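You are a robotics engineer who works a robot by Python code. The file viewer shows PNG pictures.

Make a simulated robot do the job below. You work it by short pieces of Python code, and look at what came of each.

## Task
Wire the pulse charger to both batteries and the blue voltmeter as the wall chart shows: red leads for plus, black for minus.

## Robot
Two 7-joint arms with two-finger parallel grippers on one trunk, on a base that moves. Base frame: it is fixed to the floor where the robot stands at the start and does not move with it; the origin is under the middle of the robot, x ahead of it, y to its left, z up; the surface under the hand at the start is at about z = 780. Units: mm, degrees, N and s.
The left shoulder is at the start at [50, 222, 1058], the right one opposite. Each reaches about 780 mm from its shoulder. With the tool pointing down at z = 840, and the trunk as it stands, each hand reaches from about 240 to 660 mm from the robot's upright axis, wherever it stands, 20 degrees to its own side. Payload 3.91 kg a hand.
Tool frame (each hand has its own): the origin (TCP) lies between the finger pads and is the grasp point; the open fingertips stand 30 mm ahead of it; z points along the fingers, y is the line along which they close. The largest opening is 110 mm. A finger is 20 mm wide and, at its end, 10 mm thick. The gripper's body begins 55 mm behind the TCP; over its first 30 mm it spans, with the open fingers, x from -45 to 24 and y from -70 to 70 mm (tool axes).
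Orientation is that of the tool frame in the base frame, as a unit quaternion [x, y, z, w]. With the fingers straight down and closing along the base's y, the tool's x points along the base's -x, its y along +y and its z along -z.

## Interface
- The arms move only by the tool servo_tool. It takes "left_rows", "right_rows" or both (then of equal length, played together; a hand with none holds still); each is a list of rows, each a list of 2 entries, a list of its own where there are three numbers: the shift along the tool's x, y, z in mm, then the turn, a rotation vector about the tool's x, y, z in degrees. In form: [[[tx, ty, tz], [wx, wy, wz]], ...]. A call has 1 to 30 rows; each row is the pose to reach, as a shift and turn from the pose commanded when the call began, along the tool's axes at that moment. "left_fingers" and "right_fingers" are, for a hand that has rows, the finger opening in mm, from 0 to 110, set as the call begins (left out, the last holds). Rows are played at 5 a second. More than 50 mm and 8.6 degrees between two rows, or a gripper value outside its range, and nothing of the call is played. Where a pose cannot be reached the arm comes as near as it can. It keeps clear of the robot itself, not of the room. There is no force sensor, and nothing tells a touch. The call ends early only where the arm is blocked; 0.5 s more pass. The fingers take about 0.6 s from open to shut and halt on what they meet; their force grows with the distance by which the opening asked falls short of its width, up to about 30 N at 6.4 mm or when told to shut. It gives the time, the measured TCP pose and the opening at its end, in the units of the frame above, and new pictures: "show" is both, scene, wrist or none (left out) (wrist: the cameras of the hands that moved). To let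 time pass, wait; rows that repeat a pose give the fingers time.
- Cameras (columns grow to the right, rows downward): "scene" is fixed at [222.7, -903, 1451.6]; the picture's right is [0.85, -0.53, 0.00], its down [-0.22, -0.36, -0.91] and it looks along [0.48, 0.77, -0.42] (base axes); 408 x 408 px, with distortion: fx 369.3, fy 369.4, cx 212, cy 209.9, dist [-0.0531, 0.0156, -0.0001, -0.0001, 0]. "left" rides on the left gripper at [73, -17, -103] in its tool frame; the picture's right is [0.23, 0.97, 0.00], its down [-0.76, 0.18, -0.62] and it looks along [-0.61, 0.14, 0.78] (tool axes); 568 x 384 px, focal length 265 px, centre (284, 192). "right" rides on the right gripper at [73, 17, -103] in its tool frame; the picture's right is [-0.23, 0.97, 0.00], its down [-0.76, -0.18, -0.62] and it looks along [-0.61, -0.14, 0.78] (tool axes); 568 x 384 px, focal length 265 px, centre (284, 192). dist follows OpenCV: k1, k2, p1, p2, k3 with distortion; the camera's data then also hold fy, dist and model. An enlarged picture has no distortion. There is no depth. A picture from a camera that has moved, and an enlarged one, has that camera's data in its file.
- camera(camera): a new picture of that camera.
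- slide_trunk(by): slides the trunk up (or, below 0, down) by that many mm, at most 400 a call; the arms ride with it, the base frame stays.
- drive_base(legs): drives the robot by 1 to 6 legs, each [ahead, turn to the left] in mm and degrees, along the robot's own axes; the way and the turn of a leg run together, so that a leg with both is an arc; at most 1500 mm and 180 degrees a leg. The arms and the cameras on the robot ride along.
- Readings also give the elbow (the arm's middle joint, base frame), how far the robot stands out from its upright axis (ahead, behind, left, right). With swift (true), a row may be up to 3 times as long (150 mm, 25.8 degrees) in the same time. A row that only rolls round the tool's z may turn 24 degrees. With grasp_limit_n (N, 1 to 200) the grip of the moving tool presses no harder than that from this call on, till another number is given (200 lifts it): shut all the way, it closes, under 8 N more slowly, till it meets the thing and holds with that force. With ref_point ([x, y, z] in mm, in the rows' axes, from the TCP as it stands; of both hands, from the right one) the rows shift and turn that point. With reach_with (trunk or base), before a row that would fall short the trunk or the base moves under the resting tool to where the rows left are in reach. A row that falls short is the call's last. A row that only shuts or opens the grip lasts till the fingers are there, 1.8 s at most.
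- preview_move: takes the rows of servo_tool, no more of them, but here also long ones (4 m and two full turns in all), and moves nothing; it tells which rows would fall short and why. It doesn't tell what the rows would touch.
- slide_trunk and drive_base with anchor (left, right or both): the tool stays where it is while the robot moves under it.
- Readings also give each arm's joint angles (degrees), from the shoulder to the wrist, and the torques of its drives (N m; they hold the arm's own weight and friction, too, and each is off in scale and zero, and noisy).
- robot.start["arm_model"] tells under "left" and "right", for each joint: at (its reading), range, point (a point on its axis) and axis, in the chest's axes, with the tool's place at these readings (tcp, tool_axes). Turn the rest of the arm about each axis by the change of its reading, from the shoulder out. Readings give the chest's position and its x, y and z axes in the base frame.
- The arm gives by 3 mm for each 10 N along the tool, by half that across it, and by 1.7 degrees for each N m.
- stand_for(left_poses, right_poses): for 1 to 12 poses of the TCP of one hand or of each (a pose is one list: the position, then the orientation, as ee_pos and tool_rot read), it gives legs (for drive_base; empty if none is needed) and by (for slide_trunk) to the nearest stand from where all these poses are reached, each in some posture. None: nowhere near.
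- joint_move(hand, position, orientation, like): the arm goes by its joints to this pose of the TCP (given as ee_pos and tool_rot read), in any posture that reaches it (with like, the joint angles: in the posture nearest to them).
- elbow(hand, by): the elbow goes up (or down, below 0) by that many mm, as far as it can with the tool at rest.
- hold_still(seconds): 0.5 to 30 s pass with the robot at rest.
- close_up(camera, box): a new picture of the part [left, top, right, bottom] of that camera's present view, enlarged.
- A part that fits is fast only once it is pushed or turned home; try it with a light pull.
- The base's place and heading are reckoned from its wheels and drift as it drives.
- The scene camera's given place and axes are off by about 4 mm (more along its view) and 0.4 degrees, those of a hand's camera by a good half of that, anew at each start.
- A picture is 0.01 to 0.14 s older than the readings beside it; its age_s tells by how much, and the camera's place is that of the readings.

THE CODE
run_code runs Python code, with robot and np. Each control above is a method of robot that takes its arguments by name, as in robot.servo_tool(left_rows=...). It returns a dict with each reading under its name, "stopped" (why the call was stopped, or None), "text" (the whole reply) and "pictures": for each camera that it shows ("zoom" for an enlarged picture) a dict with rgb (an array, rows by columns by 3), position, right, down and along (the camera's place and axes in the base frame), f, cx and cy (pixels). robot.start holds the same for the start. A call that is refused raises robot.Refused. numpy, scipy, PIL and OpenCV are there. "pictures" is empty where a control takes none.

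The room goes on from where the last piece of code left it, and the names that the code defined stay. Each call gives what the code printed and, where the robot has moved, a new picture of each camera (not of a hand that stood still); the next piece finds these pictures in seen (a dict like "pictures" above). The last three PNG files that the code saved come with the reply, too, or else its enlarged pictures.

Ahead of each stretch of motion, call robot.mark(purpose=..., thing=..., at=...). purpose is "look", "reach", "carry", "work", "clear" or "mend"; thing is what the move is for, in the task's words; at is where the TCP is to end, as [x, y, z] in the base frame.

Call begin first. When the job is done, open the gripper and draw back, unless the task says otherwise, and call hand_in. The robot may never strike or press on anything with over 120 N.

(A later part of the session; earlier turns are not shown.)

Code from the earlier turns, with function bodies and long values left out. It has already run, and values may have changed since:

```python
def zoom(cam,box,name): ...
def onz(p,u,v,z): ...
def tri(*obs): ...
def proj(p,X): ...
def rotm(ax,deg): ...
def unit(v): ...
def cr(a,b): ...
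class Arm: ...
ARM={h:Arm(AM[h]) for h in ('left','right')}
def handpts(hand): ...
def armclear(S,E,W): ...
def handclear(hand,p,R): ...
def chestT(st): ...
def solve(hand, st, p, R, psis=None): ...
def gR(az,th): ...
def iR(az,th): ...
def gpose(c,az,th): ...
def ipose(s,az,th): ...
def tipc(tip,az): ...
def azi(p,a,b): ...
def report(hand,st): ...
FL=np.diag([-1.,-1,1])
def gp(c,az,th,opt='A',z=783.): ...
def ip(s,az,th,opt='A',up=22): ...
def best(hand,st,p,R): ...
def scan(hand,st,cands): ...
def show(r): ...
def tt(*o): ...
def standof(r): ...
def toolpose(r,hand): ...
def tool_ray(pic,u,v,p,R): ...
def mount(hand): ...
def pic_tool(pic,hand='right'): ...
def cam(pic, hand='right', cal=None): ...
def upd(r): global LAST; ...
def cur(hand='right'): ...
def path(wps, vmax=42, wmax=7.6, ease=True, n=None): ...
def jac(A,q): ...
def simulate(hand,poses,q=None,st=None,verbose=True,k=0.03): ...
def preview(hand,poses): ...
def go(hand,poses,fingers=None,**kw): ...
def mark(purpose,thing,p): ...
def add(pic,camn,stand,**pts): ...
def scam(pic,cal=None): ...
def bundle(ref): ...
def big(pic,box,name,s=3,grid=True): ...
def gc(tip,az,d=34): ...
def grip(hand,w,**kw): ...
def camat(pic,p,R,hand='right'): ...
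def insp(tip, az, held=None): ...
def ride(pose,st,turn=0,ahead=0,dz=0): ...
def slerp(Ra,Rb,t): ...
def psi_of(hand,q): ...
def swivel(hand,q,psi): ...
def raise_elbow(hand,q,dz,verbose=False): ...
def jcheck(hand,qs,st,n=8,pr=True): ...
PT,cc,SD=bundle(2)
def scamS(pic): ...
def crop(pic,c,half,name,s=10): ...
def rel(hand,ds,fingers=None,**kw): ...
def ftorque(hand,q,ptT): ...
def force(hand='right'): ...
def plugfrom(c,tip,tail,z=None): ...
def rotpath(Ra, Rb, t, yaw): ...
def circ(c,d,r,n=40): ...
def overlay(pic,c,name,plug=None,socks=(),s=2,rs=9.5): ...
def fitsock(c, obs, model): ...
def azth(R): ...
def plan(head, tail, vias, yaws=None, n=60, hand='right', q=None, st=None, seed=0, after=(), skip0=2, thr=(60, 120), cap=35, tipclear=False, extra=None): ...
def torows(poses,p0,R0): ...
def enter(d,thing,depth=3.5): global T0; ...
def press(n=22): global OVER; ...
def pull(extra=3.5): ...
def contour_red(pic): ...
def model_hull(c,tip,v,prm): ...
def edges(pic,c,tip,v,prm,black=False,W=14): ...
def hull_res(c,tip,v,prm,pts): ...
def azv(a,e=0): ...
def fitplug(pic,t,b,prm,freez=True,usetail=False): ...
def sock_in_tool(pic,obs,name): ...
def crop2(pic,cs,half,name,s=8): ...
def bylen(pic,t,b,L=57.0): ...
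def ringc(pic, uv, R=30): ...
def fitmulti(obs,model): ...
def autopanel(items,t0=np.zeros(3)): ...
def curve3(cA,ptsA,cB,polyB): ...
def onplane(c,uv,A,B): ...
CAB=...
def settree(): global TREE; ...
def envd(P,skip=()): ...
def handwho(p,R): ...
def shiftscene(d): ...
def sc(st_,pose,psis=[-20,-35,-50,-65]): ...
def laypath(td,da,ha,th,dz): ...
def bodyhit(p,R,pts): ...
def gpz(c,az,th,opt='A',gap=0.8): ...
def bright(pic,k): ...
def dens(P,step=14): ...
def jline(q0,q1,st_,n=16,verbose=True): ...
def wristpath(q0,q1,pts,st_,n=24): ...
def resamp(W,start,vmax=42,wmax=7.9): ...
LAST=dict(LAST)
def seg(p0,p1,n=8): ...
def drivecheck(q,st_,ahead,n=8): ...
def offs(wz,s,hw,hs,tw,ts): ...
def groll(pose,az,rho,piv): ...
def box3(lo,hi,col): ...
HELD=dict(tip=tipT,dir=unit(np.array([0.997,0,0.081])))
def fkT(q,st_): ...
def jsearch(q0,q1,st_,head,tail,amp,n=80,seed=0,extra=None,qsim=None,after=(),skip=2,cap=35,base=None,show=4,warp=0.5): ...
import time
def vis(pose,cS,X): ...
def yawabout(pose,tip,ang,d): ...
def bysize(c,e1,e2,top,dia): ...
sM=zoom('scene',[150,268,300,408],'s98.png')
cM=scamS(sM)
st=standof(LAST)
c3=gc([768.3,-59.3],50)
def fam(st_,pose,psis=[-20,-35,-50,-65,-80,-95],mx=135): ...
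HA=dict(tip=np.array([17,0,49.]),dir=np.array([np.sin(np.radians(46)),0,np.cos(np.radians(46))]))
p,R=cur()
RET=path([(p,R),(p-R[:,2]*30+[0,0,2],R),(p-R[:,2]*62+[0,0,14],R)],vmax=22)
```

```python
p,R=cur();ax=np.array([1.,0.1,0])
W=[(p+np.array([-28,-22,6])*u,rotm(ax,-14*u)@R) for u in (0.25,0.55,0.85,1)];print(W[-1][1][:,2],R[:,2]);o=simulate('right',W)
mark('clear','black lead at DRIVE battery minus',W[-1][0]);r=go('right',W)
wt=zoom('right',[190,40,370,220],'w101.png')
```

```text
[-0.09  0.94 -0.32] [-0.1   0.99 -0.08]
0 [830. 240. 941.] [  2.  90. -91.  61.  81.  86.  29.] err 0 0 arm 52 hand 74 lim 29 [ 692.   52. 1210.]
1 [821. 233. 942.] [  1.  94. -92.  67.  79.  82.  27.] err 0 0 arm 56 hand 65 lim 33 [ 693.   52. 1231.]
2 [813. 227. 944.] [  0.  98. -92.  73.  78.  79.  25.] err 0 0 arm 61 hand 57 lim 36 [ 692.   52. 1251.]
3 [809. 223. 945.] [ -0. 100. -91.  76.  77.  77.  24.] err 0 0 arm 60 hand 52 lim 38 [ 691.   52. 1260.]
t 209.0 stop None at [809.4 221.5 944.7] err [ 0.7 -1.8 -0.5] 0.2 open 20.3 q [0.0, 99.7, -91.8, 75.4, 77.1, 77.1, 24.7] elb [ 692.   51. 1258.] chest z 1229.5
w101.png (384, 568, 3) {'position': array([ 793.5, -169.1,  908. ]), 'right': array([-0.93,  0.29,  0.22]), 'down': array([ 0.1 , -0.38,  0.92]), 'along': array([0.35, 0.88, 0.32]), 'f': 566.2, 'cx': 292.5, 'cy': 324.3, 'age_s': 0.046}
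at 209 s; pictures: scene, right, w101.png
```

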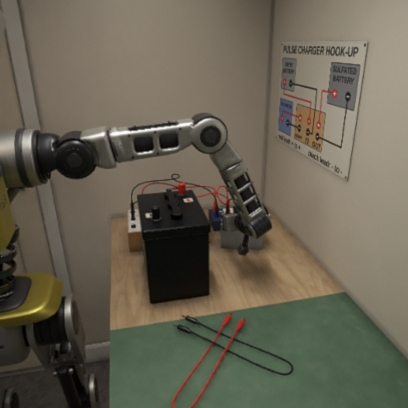

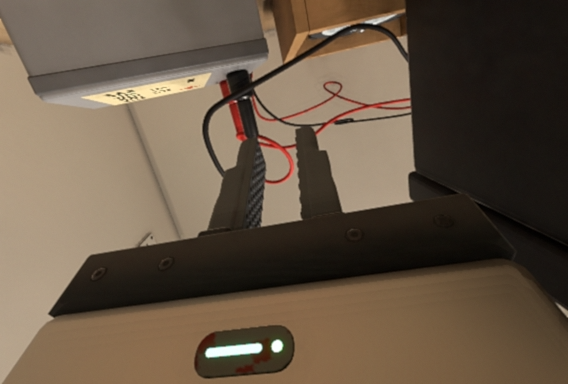

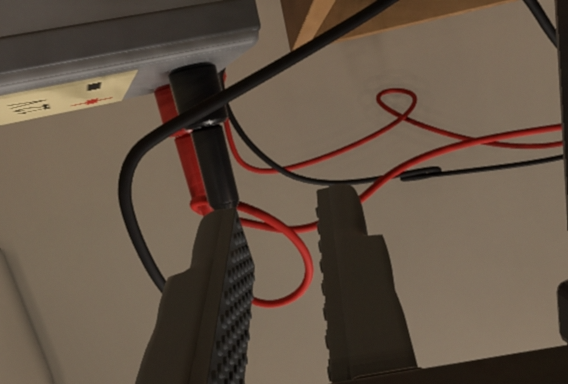

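```python
CAB['4']=dens([[512,464,870],[512,464,935],[540,455,975],[600,420,950],[700,370,860],[770,320,850],[840,290,890],[865,285,930],[850,305,975],[830,331,950],[830,331,905]]);settree()
st=standof(LAST);q0=np.array(LAST['right_joint angles'],float)
g=gpz(c3,50,46,'A',gap=1.2);pre=(g[0]-g[1][:,2]*40+[0,0,12],g[1]);out={}
for D in (-340,-390):
    h,st2=ride(cur(),st,ahead=D);print(D,drivecheck(q0,st,D),h[0].round())
    sol=[x for x in solve('right',st2,*pre,psis=[-25,-40,-55,-70]) if x[2][0]<130 and x[3]>5]
    for x in sol: print('  ',x[1],x[2].round(),round(x[3]),round(x[4]))
```

```text
-340 [61. 53.] [ 808. -118.  945.]
   -25 [  27.  100. -100.  115.  -25.  -45.  -34.] 29 159
   -25 [  27.  100. -100.  115.  155.   45.  146.] 9 159
   -40 [  76.  107. -139.  115.  -20.  -40.  -51.] 8 159
-390 [61. 53.] [ 808. -168.  945.]
   -25 [-33. 101. -38. 112. -17. -45. -31.] 32 159
   -40 [  50.   97. -112.  112.  -12.  -42.  -49.] 32 159
at 209 s; pictures: none, as the robot has not moved
```

```python
D=-370;h,st2=ride(cur(),st,ahead=D)
sol=[x for x in solve('right',st2,*pre,psis=[-28,-35]) if x[2][0]<130 and x[3]>5 and x[2][5]<0]
for x in sol: print('  ',x[1],x[2].round(),round(x[3]),round(x[4]))
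HS=HELD;HELD=dict(tip=np.array([0,0,30.]),dir=HS['dir'])
def plen(PP): return sum(np.linalg.norm(a[0]-b[0]) for a,b in zip(PP,PP[1:]))
t0=time.time();res=jsearch(q0,sol[0][2],st2,[h],[pre],np.array([40,30,40,30,25,15,20]),n=150,qsim=q0,after=path([pre,g]),extra=lambda PP,o:-0.05*plen(PP),skip=0);print(time.time()-t0)
PP=res[0][1];o=simulate('right',PP,st=st2,verbose=2)
```

```text
-28 [  3.  98. -73. 113. -19. -45. -35.] 31 159
   -35 [  44.   98. -109.  113.  -17.  -43.  -43.] 31 159
87 {'N': 21, 'arm': 118, 'hand': 79, 'tip': 58, 'lim': 28, 'err': np.float64(0.0), 'psi': -33, 'q': [51.0, 90.0, -118.0, 101.0, -19.0, -40.0, -38.0]}
86 {'N': 22, 'arm': 118, 'hand': 68, 'tip': 41, 'lim': 30, 'err': np.float64(0.0), 'psi': -33, 'q': [50.0, 90.0, -117.0, 101.0, -19.0, -40.0, -38.0]}
86 {'N': 22, 'arm': 118, 'hand': 76, 'tip': 51, 'lim': 21, 'err': np.float64(0.0), 'psi': -33, 'q': [58.0, 90.0, -126.0, 101.0, -19.0, -40.0, -38.0]}
85 {'N': 22, 'arm': 118, 'hand': 68, 'tip': 39, 'lim': 31, 'err': np.float64(0.0), 'psi': -33, 'q': [43.0, 90.0, -110.0, 101.0, -19.0, -40.0, -38.0]}
28.43709087371826
0 [ 805. -144.  947.] [  0. 101. -91.  76.  76.  75.  21.] err 0 0 arm 183 hand 107 lim 40 [ 690. -319. 1265.]
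2 [ 793. -130.  953.] [  1. 104. -87.  80.  70.  70.   8.] err 0 0 arm 200 hand 121 lim 43 [ 687. -318. 1282.]
4 [ 777. -120.  955.] [  0. 108. -83.  84.  63.  62.  -3.] err 0 0 arm 220 hand 140 lim 39 [ 683. -316. 1302.]
6 [ 765. -116.  954.] [ -1. 111. -79.  88.  58.  54. -13.] err 0 0 arm 238 hand 160 lim 36 [ 678. -314. 1319.]
8 [ 757. -116.  950.] [ -1. 114. -76.  92.  53.  46. -23.] err 0 0 arm 252 hand 157 lim 33 [ 673. -311. 1333.]
10 [ 755. -118.  942.] [ -1. 116. -74.  96.  49.  36. -33.] err 0 0 arm 261 hand 154 lim 31 [ 669. -310. 1343.]
12 [ 757. -121.  932.] [  0. 117. -72.  99.  46.  24. -45.] err 0 0 arm 255 hand 148 lim 30 [ 667. -312. 1347.]
14 [ 760. -121.  919.] [  7. 115. -74. 103.  45.  10. -59.] err 0 0 arm 239 hand 136 lim 32 [ 671. -326. 1339.]
16 [ 760. -120.  900.] [ 30. 111. -87. 106.  35.  -9. -70.] err 0 0 arm 224 hand 120 lim 36 [ 679. -361. 1304.]
18 [ 747. -117.  871.] [  51.  106. -107.  110.    6.  -26.  -60.] err 0 0 arm 197 hand 94 lim 34 [ 685. -370. 1263.]
20 [ 720. -117.  850.] [  54.   99. -118.  113.  -17.  -42.  -46.] err 0 0 arm 159 hand 73 lim 29 [ 690. -348. 1239.]
at 209 s; pictures: none, as the robot has not moved
```

```python
mark('reach','red lead on the mat',g[0])
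r=upd(robot.drive_base(legs=[[D,0]]));st=standof(LAST);print(r['stopped'],st,cur()[0])
dlt=cur()[0]-h[0];N=len(PP);PP2=[(p+dlt*(1-(i+1)/N),R) for i,(p,R) in enumerate(PP)]
pv=preview('right',PP2);print(pv)
if 'every row' in pv:
    r=go('right',PP2+[PP2[-1]],fingers=26)
    wz=zoom('right',[200,60,380,180],'w102.png');c=cam(wz);overlay(wz,c,'w102.png',(np.array([768.3,-59.3,787]),np.array([np.cos(np.radians(50)),np.sin(np.radians(50)),0])))
```

```text
None (np.float64(168.7331448145604), np.float64(-371.7528962106261), np.float64(89.79535282363892), np.float64(1228.6)) [ 807.29 -155.08  944.9 ]
every row is in reach
t 216.2 stop None at [ 717.7 -117.3  850.2] err [-2.1 -0.2 -0.1] 0.4 open 26.5 q [46.4, 97.9, -110.5, 112.5, -16.1, -42.7, -44.6] elb [ 686. -347. 1238.] chest z 1228.4
w102.png (384, 568, 3) {'position': array([ 633.4, -369.6,  974.4]), 'right': array([ 0.36, -0.92, -0.16]), 'down': array([-0.93, -0.35, -0.09]), 'along': array([ 0.02,  0.18, -0.98]), 'f': 837.5, 'cx': 265.1, 'cy': 419.2, 'age_s': 0.042}
at 216 s; pictures: scene, right, left, w102.png
```

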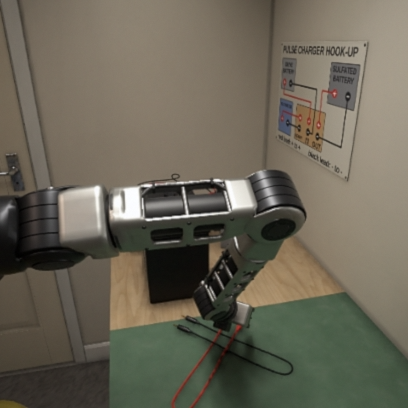

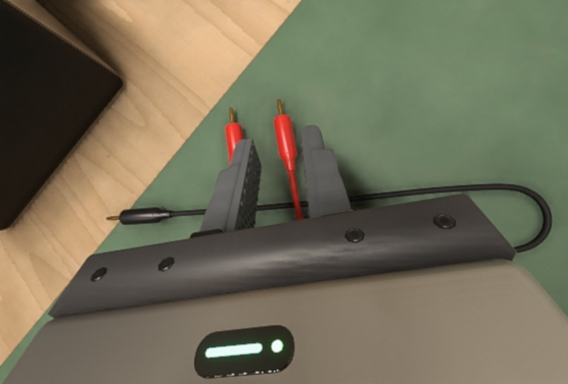

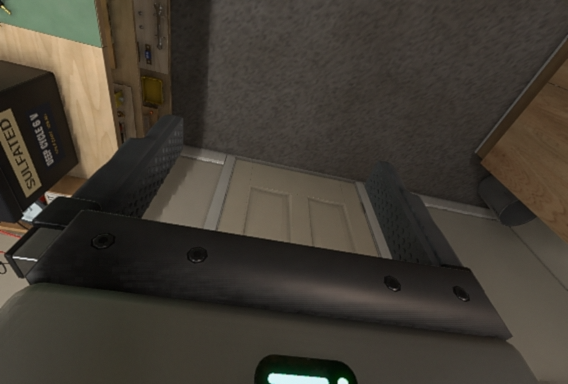

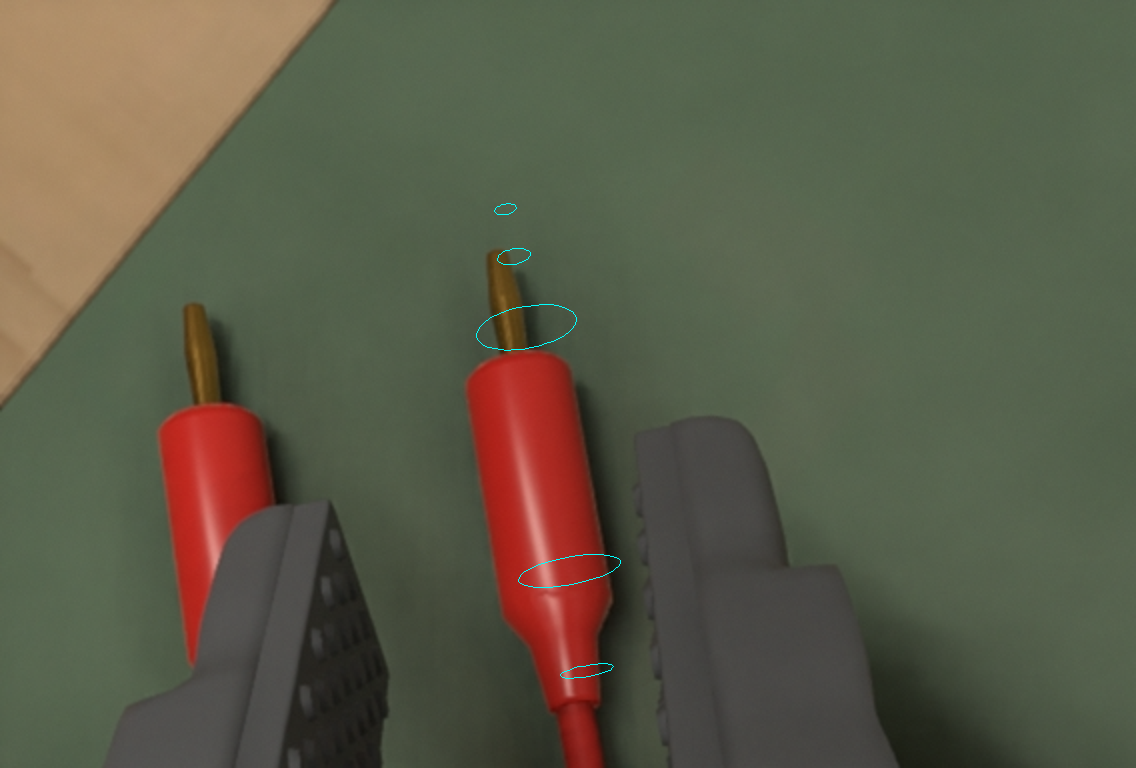

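```python
tp,az_,L=plugfrom(c,(248,126),(288,353.5),z=787);print(tp,az_,L,bylen(wz,(248,126),(288,353.5)),pic_tool(wz)[0],cur()[0])
g=gpz(gc(tp,az_,34),az_,46,'A',gap=1.8);print(g[0])
mark('reach','red lead on the mat',g[0])
r=go('right',path([cur(),(g[0]-g[1][:,2]*12+[0,0,5],g[1]),g],vmax=22))
wz=zoom('right',[200,90,380,210],'w103.png')
```

```text
[763.57 -61.94] 50.029226901550054 55.95513873961044 (array([764.39, -60.4 , 783.45]), array([ 727.77, -104.08,  783.45]), np.float64(66.30051211580871), array([ 4.98, -0.69, 97.49]), array([-35.82,  -0.49,  57.68])) [ 718.87 -115.73  849.75] [ 717.7  -117.31  850.2 ]
[732.96 -98.46 810.13]
t 217.4 stop None at [734.5 -97.1 810. ] err [ 1.5  1.4 -0.1] 0.4 open 26.5 q [45.1, 89.3, -111.1, 101.1, -17.0, -40.0, -39.9] elb [ 690. -315. 1209.] chest z 1228.4
w103.png (384, 568, 3) {'position': array([ 655.1, -355.6,  935. ]), 'right': array([ 0.36, -0.92, -0.16]), 'down': array([-0.93, -0.35, -0.08]), 'along': array([ 0.02,  0.17, -0.98]), 'f': 837.5, 'cx': 265.1, 'cy': 324.5, 'age_s': 0.044}
at 217 s; pictures: scene, right, w103.png
```

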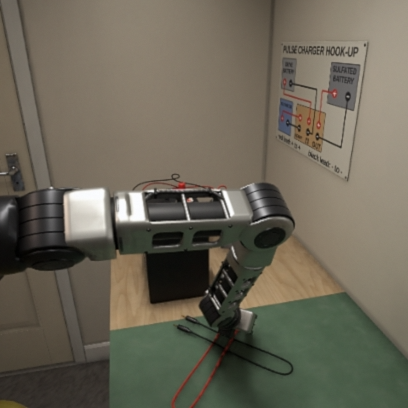

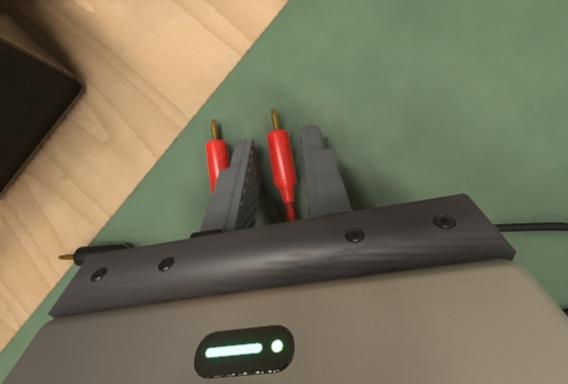

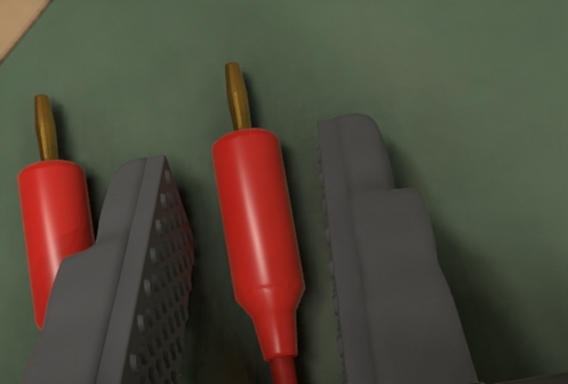

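```python
bl=bylen(wz,(232,64),(280.5,356));print(bl,pic_tool(wz)[0])
r=grip('right',0)
wz=zoom('right',[228,70,324,134],'w104.png');c=cam(wz);p,R=pic_tool(wz)
```

```text
(array([763.77, -60.66, 783.87]), array([ 726.87, -104.1 ,  783.87]), np.float64(26.268939024997167), array([15.16, -0.71, 50.98]), array([-25.95,  -0.93,  11.5 ])) [734.5  -96.47 810.14]
open 11.7 [734.51 -97.1  809.9 ] None
w104.png (384, 568, 3) {'position': array([ 655. , -355.6,  935. ]), 'right': array([ 0.36, -0.92, -0.16]), 'down': array([-0.93, -0.35, -0.08]), 'along': array([ 0.02,  0.17, -0.98]), 'f': 1570.2, 'cx': 331.3, 'cy': 724.5, 'age_s': 0.045}
at 218 s; pictures: scene, right, w104.png
```

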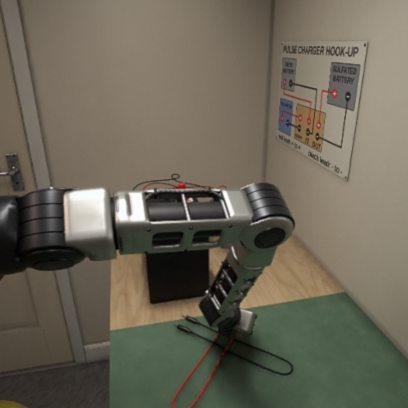

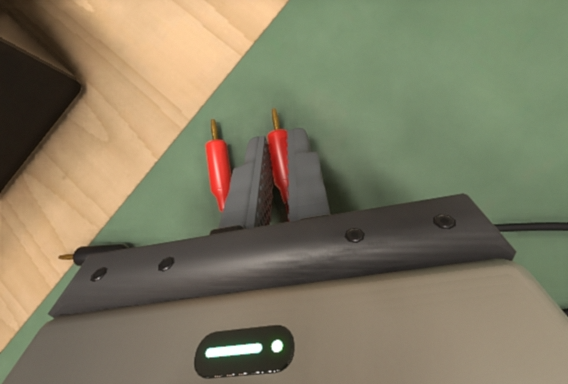

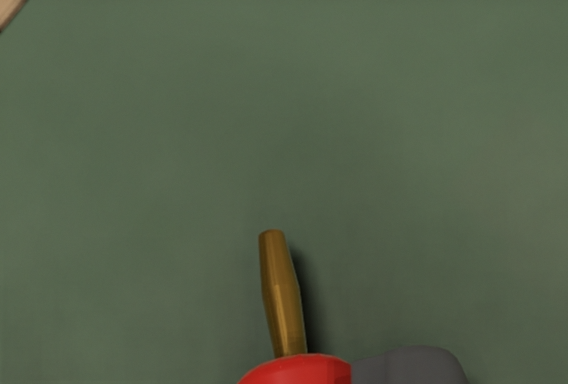

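```python
HELD=dict(tip=np.array([15.3,-0.4,51.]),dir=unit(np.array([0.72,0,0.694])))
st=standof(LAST);BP=PT['BIGp']+[-3,-2,0];az=30
H=insp(BP+[0,0,9],az);P3=insp(BP+[-12,-22,42],az)
LP=[(cur()[0]+[-2,-3,18],cur()[1]),(cur()[0]+[-5,-6,50],cur()[1])];ql=simulate('right',LP,verbose=0)[-1][0]
sol=[x for x in solve('right',st,*P3,psis=[-60,-80,-100]) if x[2][0]<130 and x[3]>5]
for x in sol: print('  ',x[1],x[2].round(),round(x[3]),round(x[4]))
q1=[x for x in sol if x[2][5]>0 and x[1]==-80][0][2]
t0=time.time();res=jsearch(ql,q1,st,[cur()]+LP,[P3],np.array([50,35,40,35,30,20,20]),n=220,skip=2,after=path([P3,H,(H[0]-[0,0,25],H[1])]),extra=lambda PP,o:-0.05*plen(PP),cap=45);print(time.time()-t0)
PP=res[0][1];o=simulate('right',PP,verbose=2)
for p_,R_ in PP[::2]: print((p_+R_@HELD['tip']).round(),(-R_@HELD['dir']).round(2),R_[:,2].round(2))
```

```text
-80 [ 105.   47. -106.   70.   56.  -83.   85.] 32 177
   -80 [ 105.   47. -106.   70. -124.   83.  -95.] 32 177
   -100 [ 89.  47. -78.  70.  40. -92.  77.] 23 162
   -100 [  89.   47.  -78.   70. -140.   92. -103.] 23 162
   -60 [ 119.   41. -132.   70.   71.  -73.   90.] 15 179
   -60 [ 119.   41. -132.   70. -109.   73.  -90.] 15 179
90 {'N': 26, 'arm': 124, 'hand': 56, 'tip': 45, 'lim': 23, 'err': np.float64(0.0), 'psi': -77, 'q': [98.0, 43.0, -107.0, 61.0, -125.0, 75.0, -94.0]}
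87 {'N': 26, 'arm': 120, 'hand': 78, 'tip': 54, 'lim': 24, 'err': np.float64(0.0), 'psi': -87, 'q': [91.0, 44.0, -94.0, 61.0, -133.0, 79.0, -98.0]}
87 {'N': 27, 'arm': 121, 'hand': 78, 'tip': 50, 'lim': 26, 'err': np.float64(0.0), 'psi': -84, 'q': [93.0, 44.0, -98.0, 61.0, -131.0, 78.0, -97.0]}
87 {'N': 27, 'arm': 124, 'hand': 85, 'tip': 49, 'lim': 32, 'err': np.float64(0.0), 'psi': -76, 'q': [98.0, 43.0, -108.0, 61.0, -125.0, 75.0, -94.0]}
77.38496398925781
0 [ 732. -101.  834.] [  46.   94. -109.  106.  -14.  -40.  -45.] err 0 0 arm 144 hand 58 lim 38 [ 689. -332. 1226.]
2 [726. -84. 878.] [  47.  101. -104.  111.  -17.  -32.  -54.] err 0 0 arm 183 hand 100 lim 33 [ 687. -357. 1252.]
4 [738. -59. 917.] [  50.  106. -102.  109.  -32.  -21.  -53.] err 0 0 arm 211 hand 121 lim 35 [ 683. -376. 1265.]
6 [785. -69. 976.] [  84.  119. -117.  103.  -68.    1.  -43.] err 0 0 arm 247 hand 140 lim 28 [ 660. -453. 1233.]
8 [795. -67. 984.] [ 105.  124. -121.   98.  -69.   21.  -65.] err 0 0 arm 253 hand 148 lim 23 [ 648. -469. 1178.]
10 [793. -45. 985.] [ 105.  118. -120.   94.  -70.   28.  -74.] err 0 0 arm 232 hand 133 lim 27 [ 662. -442. 1186.]
12 [790. -18. 991.] [ 102.  110. -116.   91.  -75.   34.  -79.] err 0 0 arm 206 hand 114 lim 31 [ 676. -408. 1202.]
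14 [ 786.   13. 1003.] [  99.  102. -111.   88.  -82.   41.  -81.] err 0 0 arm 181 hand 92 lim 36 [ 686. -370. 1214.]
16 [ 778.   48. 1021.] [  98.   94. -106.   85.  -91.   50.  -83.] err 0 0 arm 165 hand 68 lim 41 [ 689. -328. 1222.]
18 [ 765.   88. 1044.] [  99.   85. -103.   82. -101.   59.  -86.] err 0 0 arm 162 hand 56 lim 44 [ 686. -281. 1230.]
20 [ 741.  131. 1072.] [ 100.   75. -102.   79. -109.   67.  -89.] err 0 0 arm 162 hand 68 lim 45 [ 674. -230. 1241.]
22 [ 701.  178. 1104.] [ 103.   63. -103.   75. -117.   75.  -92.] err 0 0 arm 157 hand 75 lim 40 [ 648. -176. 1257.]
24 [ 643.  221. 1139.] [ 105.   50. -105.   71. -123.   82.  -95.] err 0 0 arm 172 hand 93 lim 33 [ 607. -124. 1276.]
25 [ 627.  231. 1147.] [ 105.   47. -106.   70. -124.   83.  -95.] err 0 0 arm 177 hand 102 lim 32 [ 595. -113. 1280.]
[761. -65. 808.] [-0.64 -0.77  0.  ] [ 0.45  0.53 -0.72]
[750. -44. 853.] [-0.5  -0.87 -0.03] [ 0.37  0.61 -0.7 ]
[753. -13. 897.] [-0.27 -0.96 -0.11] [ 0.26  0.72 -0.64]
[794. -19. 961.] [-0.06 -0.98 -0.2 ] [ 0.21  0.81 -0.54]
[796. -17. 966.] [ 0.17 -0.97 -0.14] [ 0.13  0.82 -0.56]
[787.   2. 962.] [ 0.37 -0.93  0.01] [ 0.06  0.77 -0.64]
[780.  25. 961.] [ 0.52 -0.84  0.18] [ 0.03  0.7  -0.72]
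[774.  50. 966.] [ 0.6  -0.7   0.37] [ 0.05  0.61 -0.79]
[769.  78. 978.] [ 0.62 -0.55  0.56] [ 0.11  0.52 -0.85]
[760. 112. 996.] [ 0.56 -0.39  0.73] [ 0.21  0.44 -0.87]
[ 743.  150. 1022.] [ 0.44 -0.23  0.87] [ 0.33  0.38 -0.86]
[ 712.  192. 1054.] [ 0.26 -0.1   0.96] [ 0.46  0.35 -0.81]
[ 664.  234. 1092.] [ 0.05 -0.02  1.  ] [ 0.6   0.36 -0.72]
at 218 s; pictures: none, as the robot has not moved
```

```python
pv=preview('right',PP);print(pv)
if 'every row' in pv:
    mark('carry','red lead to SULFATED battery plus',H[0]);r=go('right',PP+[PP[-1]])
    s=zoom('scene',[130,140,330,340],'s105.png')
```

```text
every row is in reach
t 223.8 stop None at [ 625.5  229.  1148. ] err [-1.5 -2.   0.8] 0.6 open 10.9 q [104.4, 47.2, -104.5, 71.0, -125.9, 84.0, -95.1] elb [ 596. -114. 1279.] chest z 1228.4
s105.png (408, 408, 3) {'position': array([ 222.7, -903. , 1451.6]), 'right': array([ 0.85, -0.53,  0.  ]), 'down': array([-0.22, -0.36, -0.91]), 'along': array([ 0.48,  0.77, -0.42]), 'f': 745.6, 'cx': 166.9, 'cy': 142.1, 'age_s': 0.026}
at 224 s; pictures: scene, right, s105.png
```

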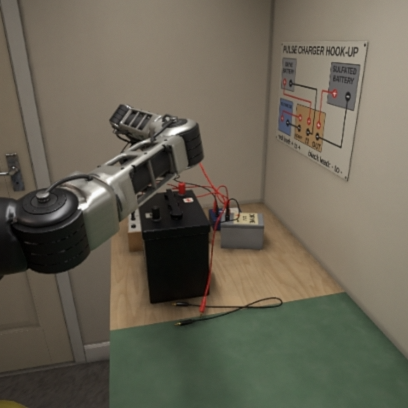

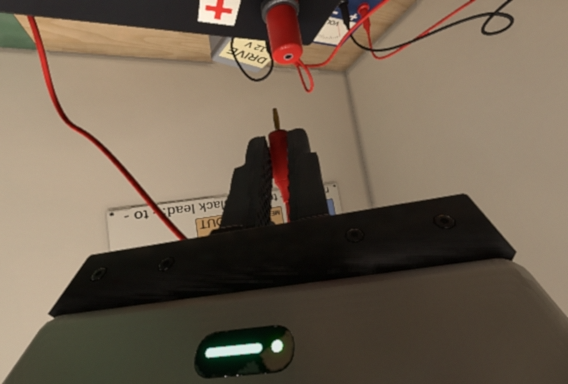

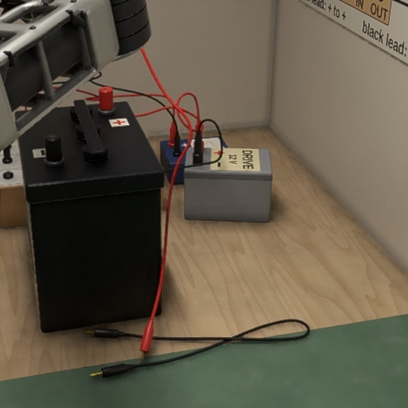

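```python
wz=zoom('right',[228,30,348,130],'w106.png');s=zoom('scene',[148,145,216,213],'s106.png');crop(s,(200,225),40,'c106.png',10)
```

```text
w106.png (384, 568, 3) {'position': array([ 540.4,    5.4, 1165.9]), 'right': array([-0.03,  0.99,  0.17]), 'down': array([ 0.11, -0.16,  0.98]), 'along': array([ 0.99,  0.05, -0.1 ]), 'f': 1019.1, 'cx': 268.6, 'cy': 622.1, 'age_s': 0.02}
s106.png (408, 408, 3) {'position': array([ 222.7, -903. , 1451.6]), 'right': array([ 0.85, -0.53,  0.  ]), 'down': array([-0.22, -0.36, -0.91]), 'along': array([ 0.48,  0.77, -0.42]), 'f': 2209.5, 'cx': 383.8, 'cy': 389.5, 'age_s': 0.039}
at 225 s; pictures: w106.png, s106.png, c106.png
```

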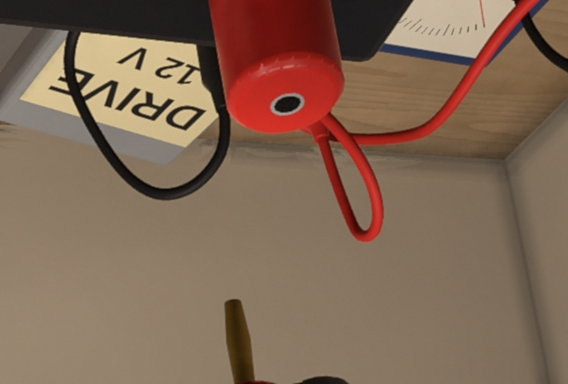

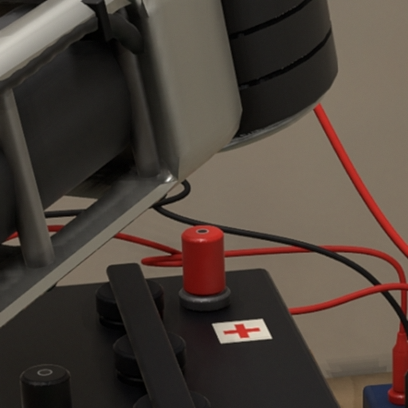

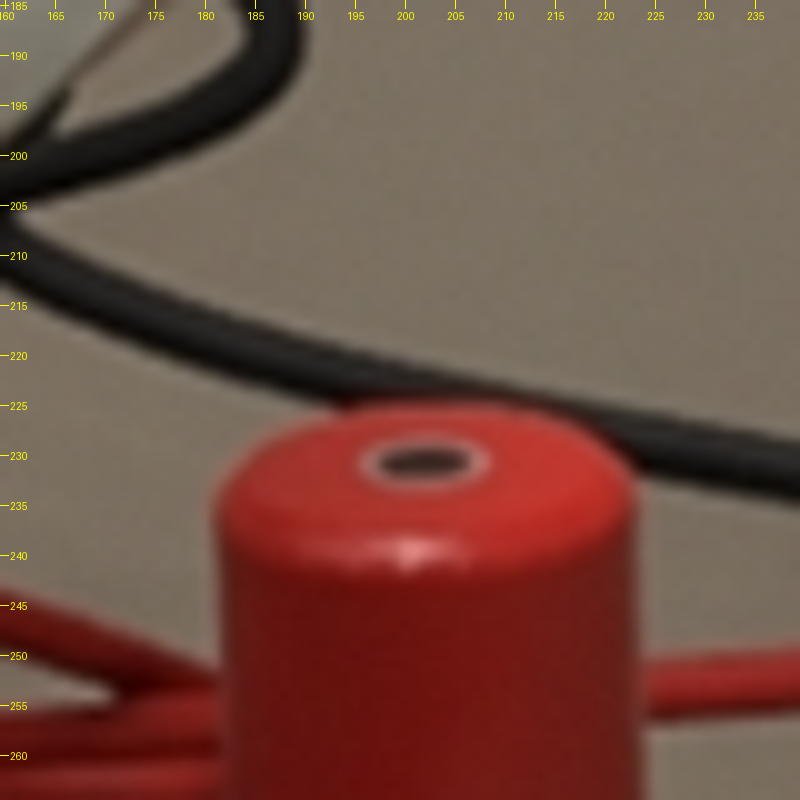

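```python
c=cam(wz);cS=scamS(s);Hh=tri((c,287.5,104),(cS,202,230.7));print(Hh);p,R=pic_tool(wz);print(proj(c,p+R@HELD['tip']))
H=insp(Hh[0]+[0,0,8],30);PP=path([cur(),(H[0]+[-2,-4,10],H[1]),H],vmax=20);o=simulate('right',PP)
def elb(q,st_):
    c_,C=chestT(st_);P=jac(ARM['right'],np.array(q,float))[3];return c_+C@P[3],c_+C@P[5]
st=standof(LAST);print([proj(cS,x).round() for x in elb(LAST['right_joint angles'],st)],[proj(cS,x).round() for x in elb(o[-1][0],st)])
for dz in (20,30):
    q2=raise_elbow('right',LAST['right_joint angles'],dz);o=simulate('right',PP,q=q2[0],verbose=0);print(q2,[proj(cS,x).round() for x in elb(o[-1][0],st)])
```

```text
(array([ 664.27,  267.43, 1057.29]), array([1.66, 1.66]))
[230.02 303.79]
0 [ 630.  236. 1142.] [ 103.   46. -105.   68. -126.   82.  -96.] err 0 0 arm 171 hand 98 lim 33 [ 593. -110. 1275.]
1 [ 636.  245. 1131.] [ 102.   45. -105.   64. -125.   80.  -97.] err 0 0 arm 161 hand 86 lim 35 [ 588. -104. 1270.]
2 [ 640.  252. 1118.] [ 100.   43. -105.   61. -125.   78.  -97.] err 0 0 arm 149 hand 72 lim 37 [ 582.  -98. 1264.]
3 [ 641.  255. 1112.] [  99.   43. -105.   60. -125.   77.  -97.] err 0 0 arm 143 hand 65 lim 38 [ 580.  -96. 1261.]
[array([173.,   5.]), array([-153., -151.])] [array([114.,  44.]), array([-107.,  -81.])]
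(array([ 110.65,   45.63, -115.61,   71.  , -119.78,   80.03,  -92.51]), np.float64(20.87058130619132), np.float64(-73.28267066178995)) [array([100.,   2.]), array([-107.,  -81.])]
(array([ 113.61,   44.5 , -121.12,   71.  , -116.65,   77.87,  -91.33]), np.float64(31.37432532569256), np.float64(-69.124971341563)) [array([ 92., -18.]), array([-107.,  -81.])]
at 225 s; pictures: none, as the robot has not moved
```

```python
r=go('right',PP+[PP[-1]])
wz=zoom('right',[228,70,324,134],'w107.png');s=zoom('scene',[148,145,216,213],'s107.png');crop(s,(200,215),30,'c107.png',12)
```

```text
t 226.6 stop None at [ 643.   255.8 1111. ] err [ 1.5  1.1 -0.7] 0.3 open 10.9 q [99.0, 43.0, -104.6, 59.7, -125.3, 76.7, -97.6] elb [ 584.  -95. 1259.] chest z 1228.4
w107.png (384, 568, 3) {'position': array([ 564.3,   24. , 1131.3]), 'right': array([-0.03,  0.99,  0.16]), 'down': array([ 0.12, -0.16,  0.98]), 'along': array([ 0.99,  0.05, -0.11]), 'f': 1570.2, 'cx': 331.3, 'cy': 724.5, 'age_s': 0.039}
s107.png (408, 408, 3) {'position': array([ 222.7, -903. , 1451.6]), 'right': array([ 0.85, -0.53,  0.  ]), 'down': array([-0.22, -0.36, -0.91]), 'along': array([ 0.48,  0.77, -0.42]), 'f': 2209.5, 'cx': 383.8, 'cy': 389.5, 'age_s': 0.055}
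at 227 s; pictures: scene, right, w107.png, s107.png, c107.png
```

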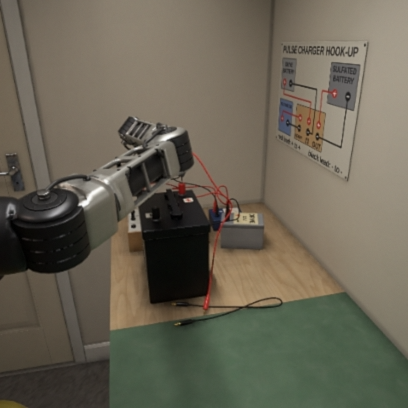

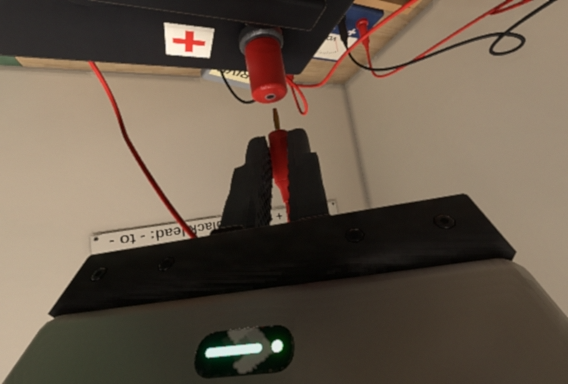

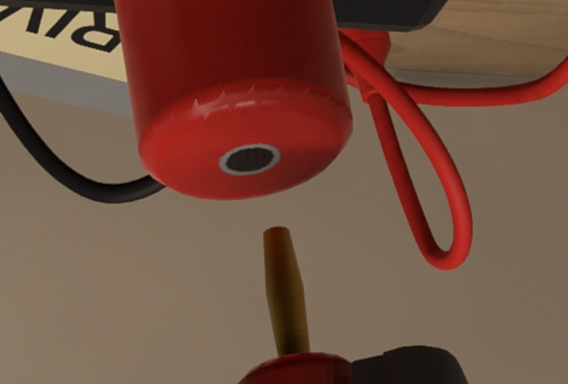

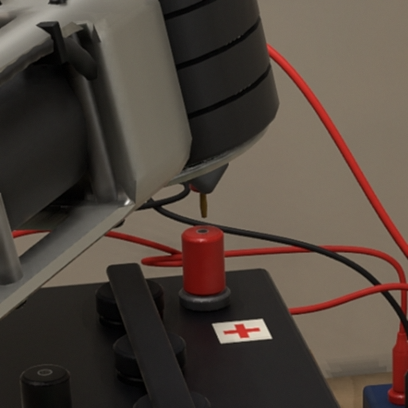

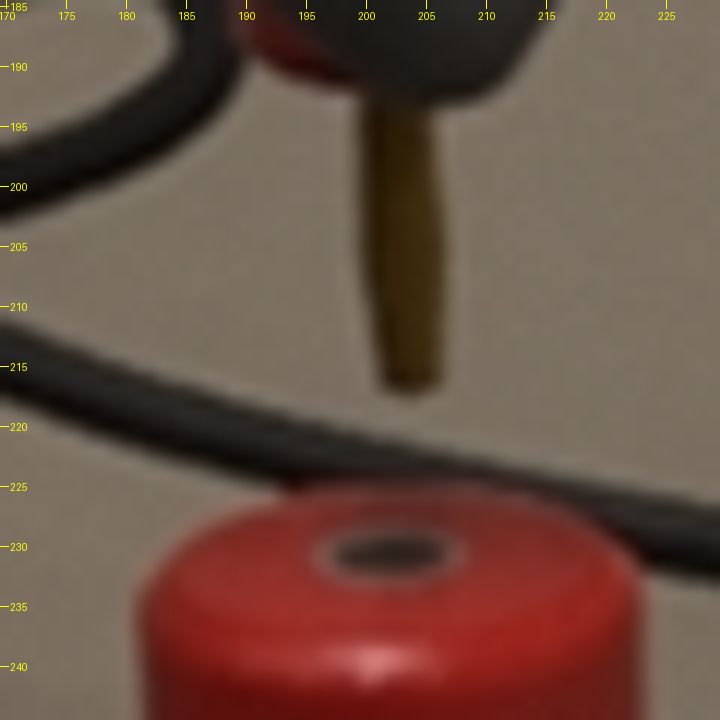

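```python
d=offs(wz,s,(250,159),(202,230.7),(276,229),(203.7,216.7))
if np.abs(d[:2]).max()<4 and -11<d[2]<-5:
    r=enter(d,'red plug into SULFATED battery plus')
    wz=zoom('right',[228,70,324,134],'w108.png')
```

```text
(array([ 664.53,  267.07, 1057.73]), array([1.26, 1.26])) (array([ 666.12,  269.32, 1064.46]), array([1.17, 1.17]))
d [-1.59 -2.24 -6.74]
t 228.0 stop None moved [-2.6 -3.4 -9.8] at [ 640.4  252.3 1101.2] open 10.9 tq [10.6, -1.3, 5.59, -1.19, -0.38, 0.1, 0.01]
F 0.2
w108.png (384, 568, 3) {'position': array([ 561.4,   23.7, 1120.8]), 'right': array([-0.03,  0.99,  0.16]), 'down': array([ 0.12, -0.16,  0.98]), 'along': array([ 0.99,  0.05, -0.11]), 'f': 1570.2, 'cx': 331.3, 'cy': 724.5, 'age_s': 0.028}
at 228 s; pictures: scene, right, w108.png
```

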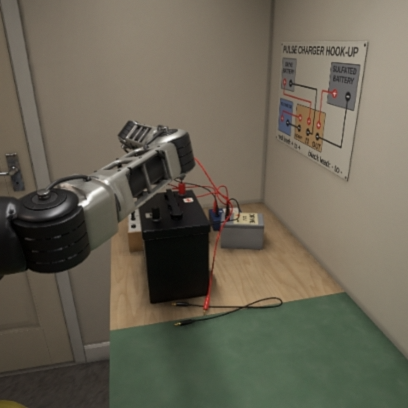

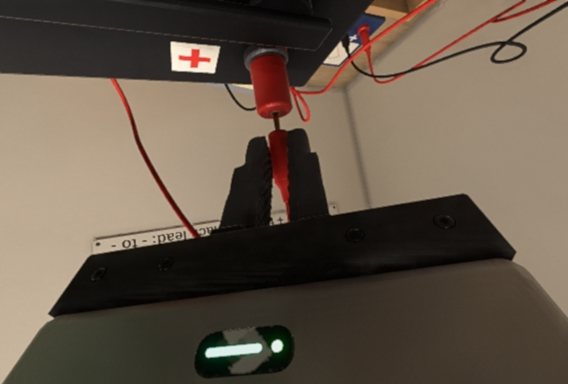

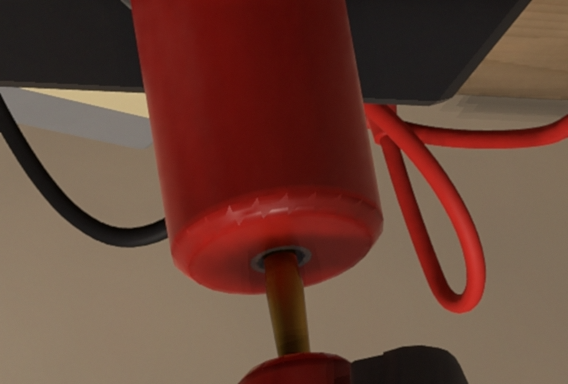

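```python
r=press(22)
wz=zoom('right',[228,90,324,154],'w109.png')
r=pull(2.5)
wz=zoom('right',[228,90,324,154],'w110.png')
s=zoom('scene',[160,230,290,340],'s110.png')
```

```text
t 229.0 stop None moved [ -0.2   0.6 -12.8] at [ 640.2  252.9 1088.4] open 10.9 tq [3.15, -1.7, 1.9, 0.15, 1.29, -0.08, 0.13]
F 13.1 over 9.200000000000045
w109.png (384, 568, 3) {'position': array([ 561.7,   22.7, 1106.2]), 'right': array([-0.03,  0.98,  0.17]), 'down': array([ 0.1 , -0.17,  0.98]), 'along': array([ 0.99,  0.05, -0.1 ]), 'f': 1570.2, 'cx': 331.3, 'cy': 606.2, 'age_s': 0.02}
t 230.0 stop None moved [1.  1.2 1.2] at [ 641.2  254.1 1089.6] open 10.9 tq [11.24, -1.69, 6.36, -1.31, -0.58, -0.02, 0.0]
F -1.2
w110.png (384, 568, 3) {'position': array([ 563.4,   24. , 1109.3]), 'right': array([-0.03,  0.99,  0.16]), 'down': array([ 0.12, -0.16,  0.98]), 'along': array([ 0.99,  0.05, -0.12]), 'f': 1570.2, 'cx': 331.3, 'cy': 606.2, 'age_s': 0.048}
s110.png (408, 408, 3) {'position': array([ 222.7, -903. , 1451.6]), 'right': array([ 0.85, -0.53,  0.  ]), 'down': array([-0.22, -0.36, -0.91]), 'along': array([ 0.48,  0.77, -0.42]), 'f': 1149.4, 'cx': 162.9, 'cy': -31.7, 'age_s': 0.033}
at 230 s; pictures: scene, right, w109.png, w110.png, s110.png
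```

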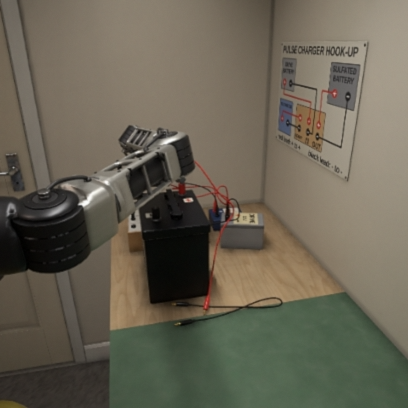

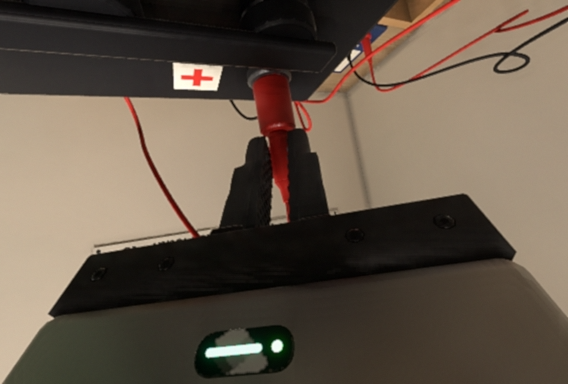

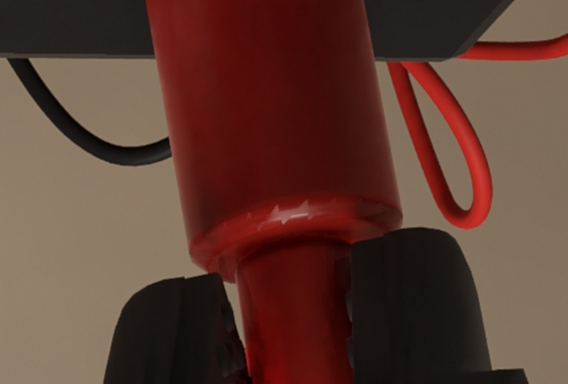

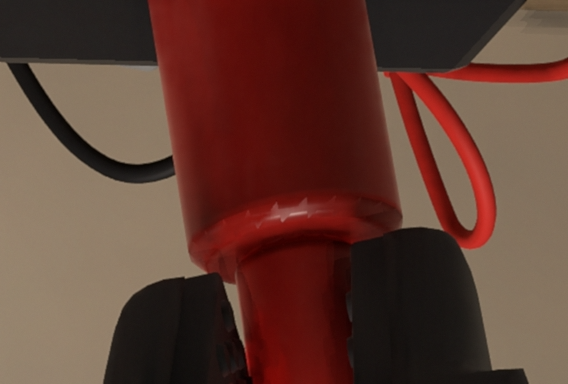

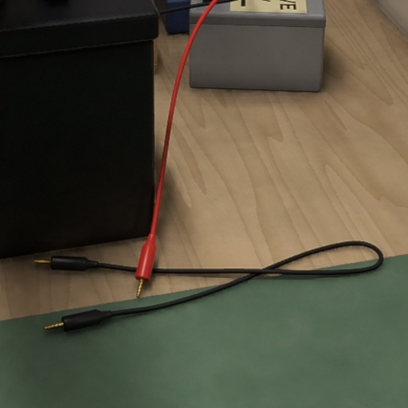

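```python
s=zoom('scene',[170,265,238,333],'s111.png');cS=scamS(s)
sb=dict(s);sb['rgb']=np.clip(s['rgb'].astype(float)**0.7*255**0.3,0,255).astype(np.uint8);crop(sb,(218,215),75,'c111.png',6)
w=robot.camera(camera='right')['pictures']['right'];sF=zoom('scene',[140,130,340,330],'s112.png')
```

```text
s111.png (408, 408, 3) {'position': array([ 222.7, -903. , 1451.6]), 'right': array([ 0.85, -0.53,  0.  ]), 'down': array([-0.22, -0.36, -0.91]), 'along': array([ 0.48,  0.77, -0.42]), 'f': 2193.0, 'cx': 251.6, 'cy': -327.9, 'age_s': 0.033}
s112.png (408, 408, 3) {'position': array([ 222.7, -903. , 1451.6]), 'right': array([ 0.85, -0.53,  0.  ]), 'down': array([-0.22, -0.36, -0.91]), 'along': array([ 0.48,  0.77, -0.42]), 'f': 745.6, 'cx': 146.4, 'cy': 162.6, 'age_s': 0.033}
at 230 s; pictures: s111.png, c111.png, s112.png
```

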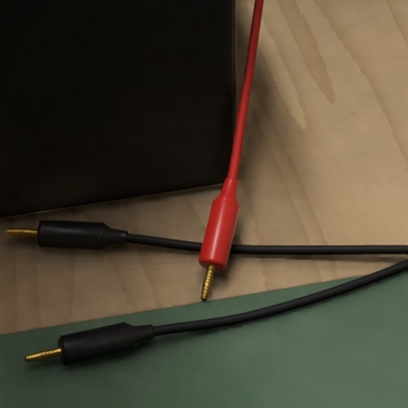

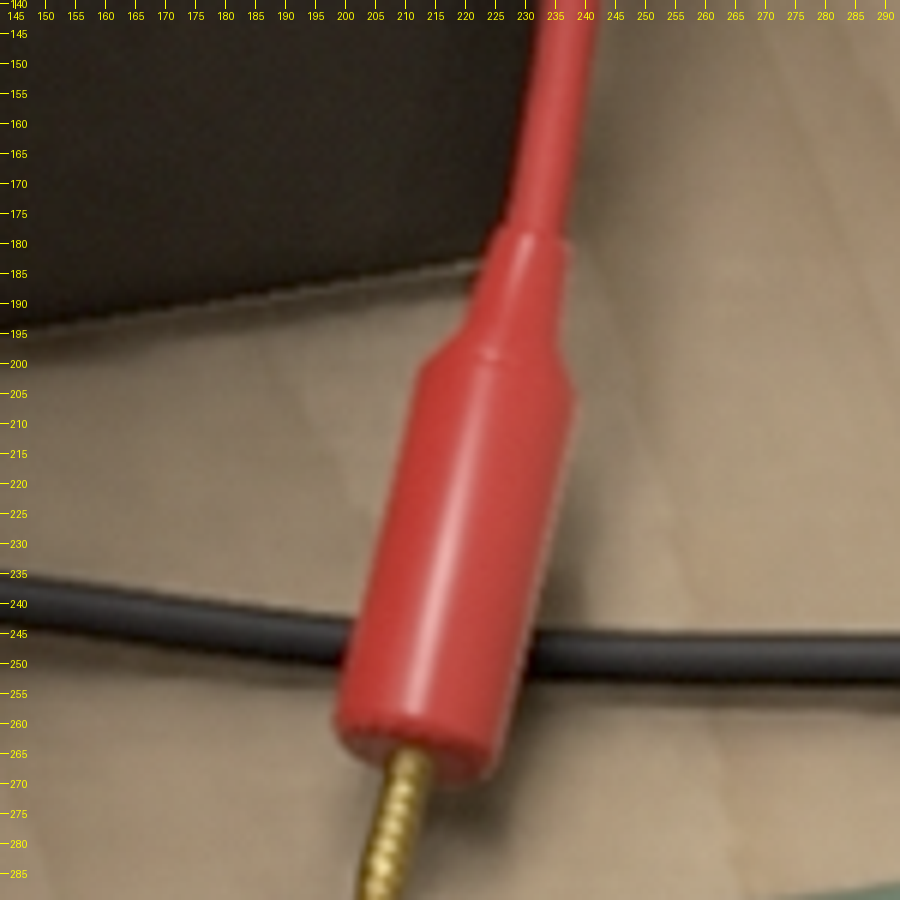

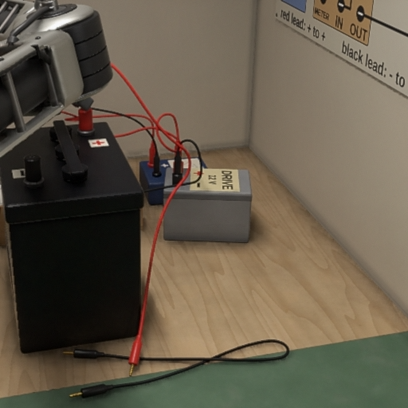

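```python
tipR=onz(cS,204,299,781.3);o_=cS['position'];v=unit(onz(cS,231,179,800)-o_);b_=v@(tipR-o_);disc=57**2-(np.sum((tipR-o_)**2)-b_**2);print(tipR,disc)
los=unit(tipR-o_);perp=(o_+v*b_)-tipR;print(np.linalg.norm(perp))
dR=-unit(perp+los*np.linalg.norm(perp)*np.tan(np.radians(11)));print(dR,np.degrees(np.arctan2(dR[1],dR[0])),np.degrees(np.arcsin(dR[2])))
print('BB',plugfrom(cS,(6,232),(127,236)),plugfrom(cS,(25,358),(153,331)))
cF=scamS(sF);cv=curve3(cam(w),[(195,235),(170,200),(147,155),(135,120),(127,98)],cF,[(113,65),(130,90),(145,120),(165,143),(187,160),(186,178),(168,200),(155,240),(145,290),(140,333)])
def gplug(tip,d,th,phi,opt='A',dist=34,depth=None):
    # grasp of a free plug: th = angle pin/tool z, phi = turn about the plug's axis (0: hand on the upper side)
    d=unit(d);e=np.array([0,0,-1.]);e=unit(e-d*(d@e));e=rotm(d,phi)@e;t=np.radians(th)
    z=d*np.cos(t)+e*np.sin(t);x=d*np.sin(t)-e*np.cos(t);R=np.column_stack([x,cr(z,x),z])
    p=np.array(tip)-d*dist-z*(depth or 22)
    return p,(R if opt=='A' else R@FL)
st=standof(LAST)
for th in (50,60,70,80):
    for phi in (-40,-20,0,20,40):
        g=gplug(tipR,dR,th,phi);print(th,phi,g[0].round(),g[1][:,2].round(2),handwho(*g)[0],fam(st,g),fam((171,-250,90,st[3]),g))
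```

```text
[667.18 -15.07 781.3 ] 282.35580590041354
54.46690916602564
[-0.39 -0.66 -0.64] -120.58637548275881 -39.801209179356256
BB (array([586.14,  47.39]), np.float64(162.89816830864686), np.float64(57.114763693155574)) (array([581.86, -38.89]), np.float64(-176.93522435711031), np.float64(57.54816436569409))
[ 718.  216. 1109.] 0.5; [ 733.  202. 1080.] 0.6; [ 760.  188. 1036.] 0.1; [800. 177. 988.] 0.0; [796. 173. 968.] 0.7; 
50 -40 [691.   4. 822.] [-0.48  0.15 -0.86] (27, 'big', 36) (-50, [63, 69, -110, 49, -29, 61, 137], 67) (-95, [-30, 59, 19, 74, 98, -77, -30], 67)
50 -20 [686.   5. 824.] [-0.24  0.1  -0.96] (15, 'big', 36) (-65, [54, 75, -89, 67, 114, -53, -3], 31) (-95, [-38, 59, 24, 89, 81, -71, -1], 31)
50 0 [681.   7. 825.] [-0. -0. -1.] (2, 'big', 38) (-65, [66, 73, -102, 75, 92, -55, 33], 4) (-50, [-17, 94, -32, 98, 87, -41, 40], 4)
50 20 [676.  11. 824.] [ 0.21 -0.16 -0.96] (-30, 'lid', 41) (-65, [71, 65, -108, 74, 80, -66, 58], -30) (-95, [-22, 64, 1, 100, 50, -85, 54], -30)
50 40 [672.  15. 822.] [ 0.36 -0.35 -0.86] (-62, 'lid', 41) (-65, [69, 54, -108, 64, 77, -79, 74], -62) (-65, [55, 76, -97, 94, 65, -79, 86], -62)
60 -40 [691.   0. 821.] [-0.46  0.32 -0.83] (36, 'table', 49) (-95, [4, 63, -15, 59, 108, -66, -31], 92) (-35, [30, 92, -91, 78, -11, 42, 114], 92)
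60 -20 [685.   2. 824.] [-0.19  0.27 -0.95] (32, 'big', 36) (-65, [37, 80, -73, 77, 108, -40, 1], 62) (-20, [-38, 106, -33, 95, 4, 14, 120], 62)
60 0 [679.   4. 825.] [ 0.09  0.15 -0.99] (17, 'big', 36) (-65, [61, 78, -98, 85, 77, -46, 45], 36) (-35, [-30, 102, -31, 105, 65, -23, 66], 36)
60 20 [673.   8. 824.] [ 0.32 -0.03 -0.95] (-2, 'big', 38) (-65, [70, 69, -109, 84, 66, -62, 71], -2) (-65, [-18, 84, -25, 107, 50, -63, 77], -2)
60 40 [669.  13. 821.] [ 0.5  -0.25 -0.83] (-48, 'lid', 41) (-65, [69, 57, -110, 74, 65, -78, 84], -48) (-65, [51, 76, -96, 101, 52, -80, 95], -48)
70 -40 [690.  -3. 820.] [-0.42  0.48 -0.77] (32, 'table', 49) (-95, [-10, 61, -2, 66, 111, -56, -34], 119) (-20, [-36, 95, -37, 81, 25, 39, 84], 119)
70 -20 [683.  -2. 823.] [-0.12  0.42 -0.9 ] (44, 'table', 49) (-65, [3, 82, -41, 84, 100, -27, 7], 94) (-20, [-25, 103, -48, 99, -120, -11, -120], 94)
70 0 [677.   1. 824.] [ 0.17  0.29 -0.94] (32, 'big', 36) (-65, [46, 81, -85, 93, 58, -40, 61], 66) (-35, [-13, 99, -49, 110, 27, -24, 99], 66)
70 20 [671.   5. 823.] [ 0.43  0.1  -0.9 ] (11, 'big', 12) (-65, [66, 71, -107, 92, 50, -61, 83], 25) (-65, [-35, 82, -11, 112, 33, -63, 87], 25)
70 40 [667.  10. 820.] [ 0.62 -0.14 -0.77] (-24, 'lid', 41) (-65, [68, 58, -111, 81, 53, -79, 93], -24) (-65, [45, 75, -93, 106, 39, -84, 102], -24)
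80 -40 [689.  -6. 818.] [-0.37  0.62 -0.69] (28, 'table', 49) (-50, [16, 81, -66, 70, 1, 33, 105], 122) (-20, [31, 92, -105, 83, 39, 40, 68], 122)
80 -20 [682.  -5. 821.] [-0.06  0.57 -0.82] (40, 'table', 49) (-65, [-23, 80, -17, 89, 85, -15, 19], 125) (-20, [-6, 99, -68, 102, 94, 19, 21], 125)
80 0 [675.  -2. 822.] [ 0.25  0.43 -0.87] (45, 'big', 12) (-65, [21, 82, -63, 98, 33, -37, 80], 95) (-35, [16, 96, -81, 113, -2, -32, 120], 95)
80 20 [669.   2. 821.] [ 0.52  0.22 -0.82] (21, 'big', 12) (-65, [59, 72, -103, 97, 33, -62, 95], 52) (-50, [53, 87, -112, 116, 17, -62, 109], 52)
80 40 [665.   8. 818.] [ 0.72 -0.02 -0.69] (-2, 'big', 14) (-65, [64, 58, -110, 86, 41, -82, 101], 5) (-65, [37, 74, -89, 108, 26, -88, 108], 5)
at 230 s; pictures: none, as the robot has not moved
```

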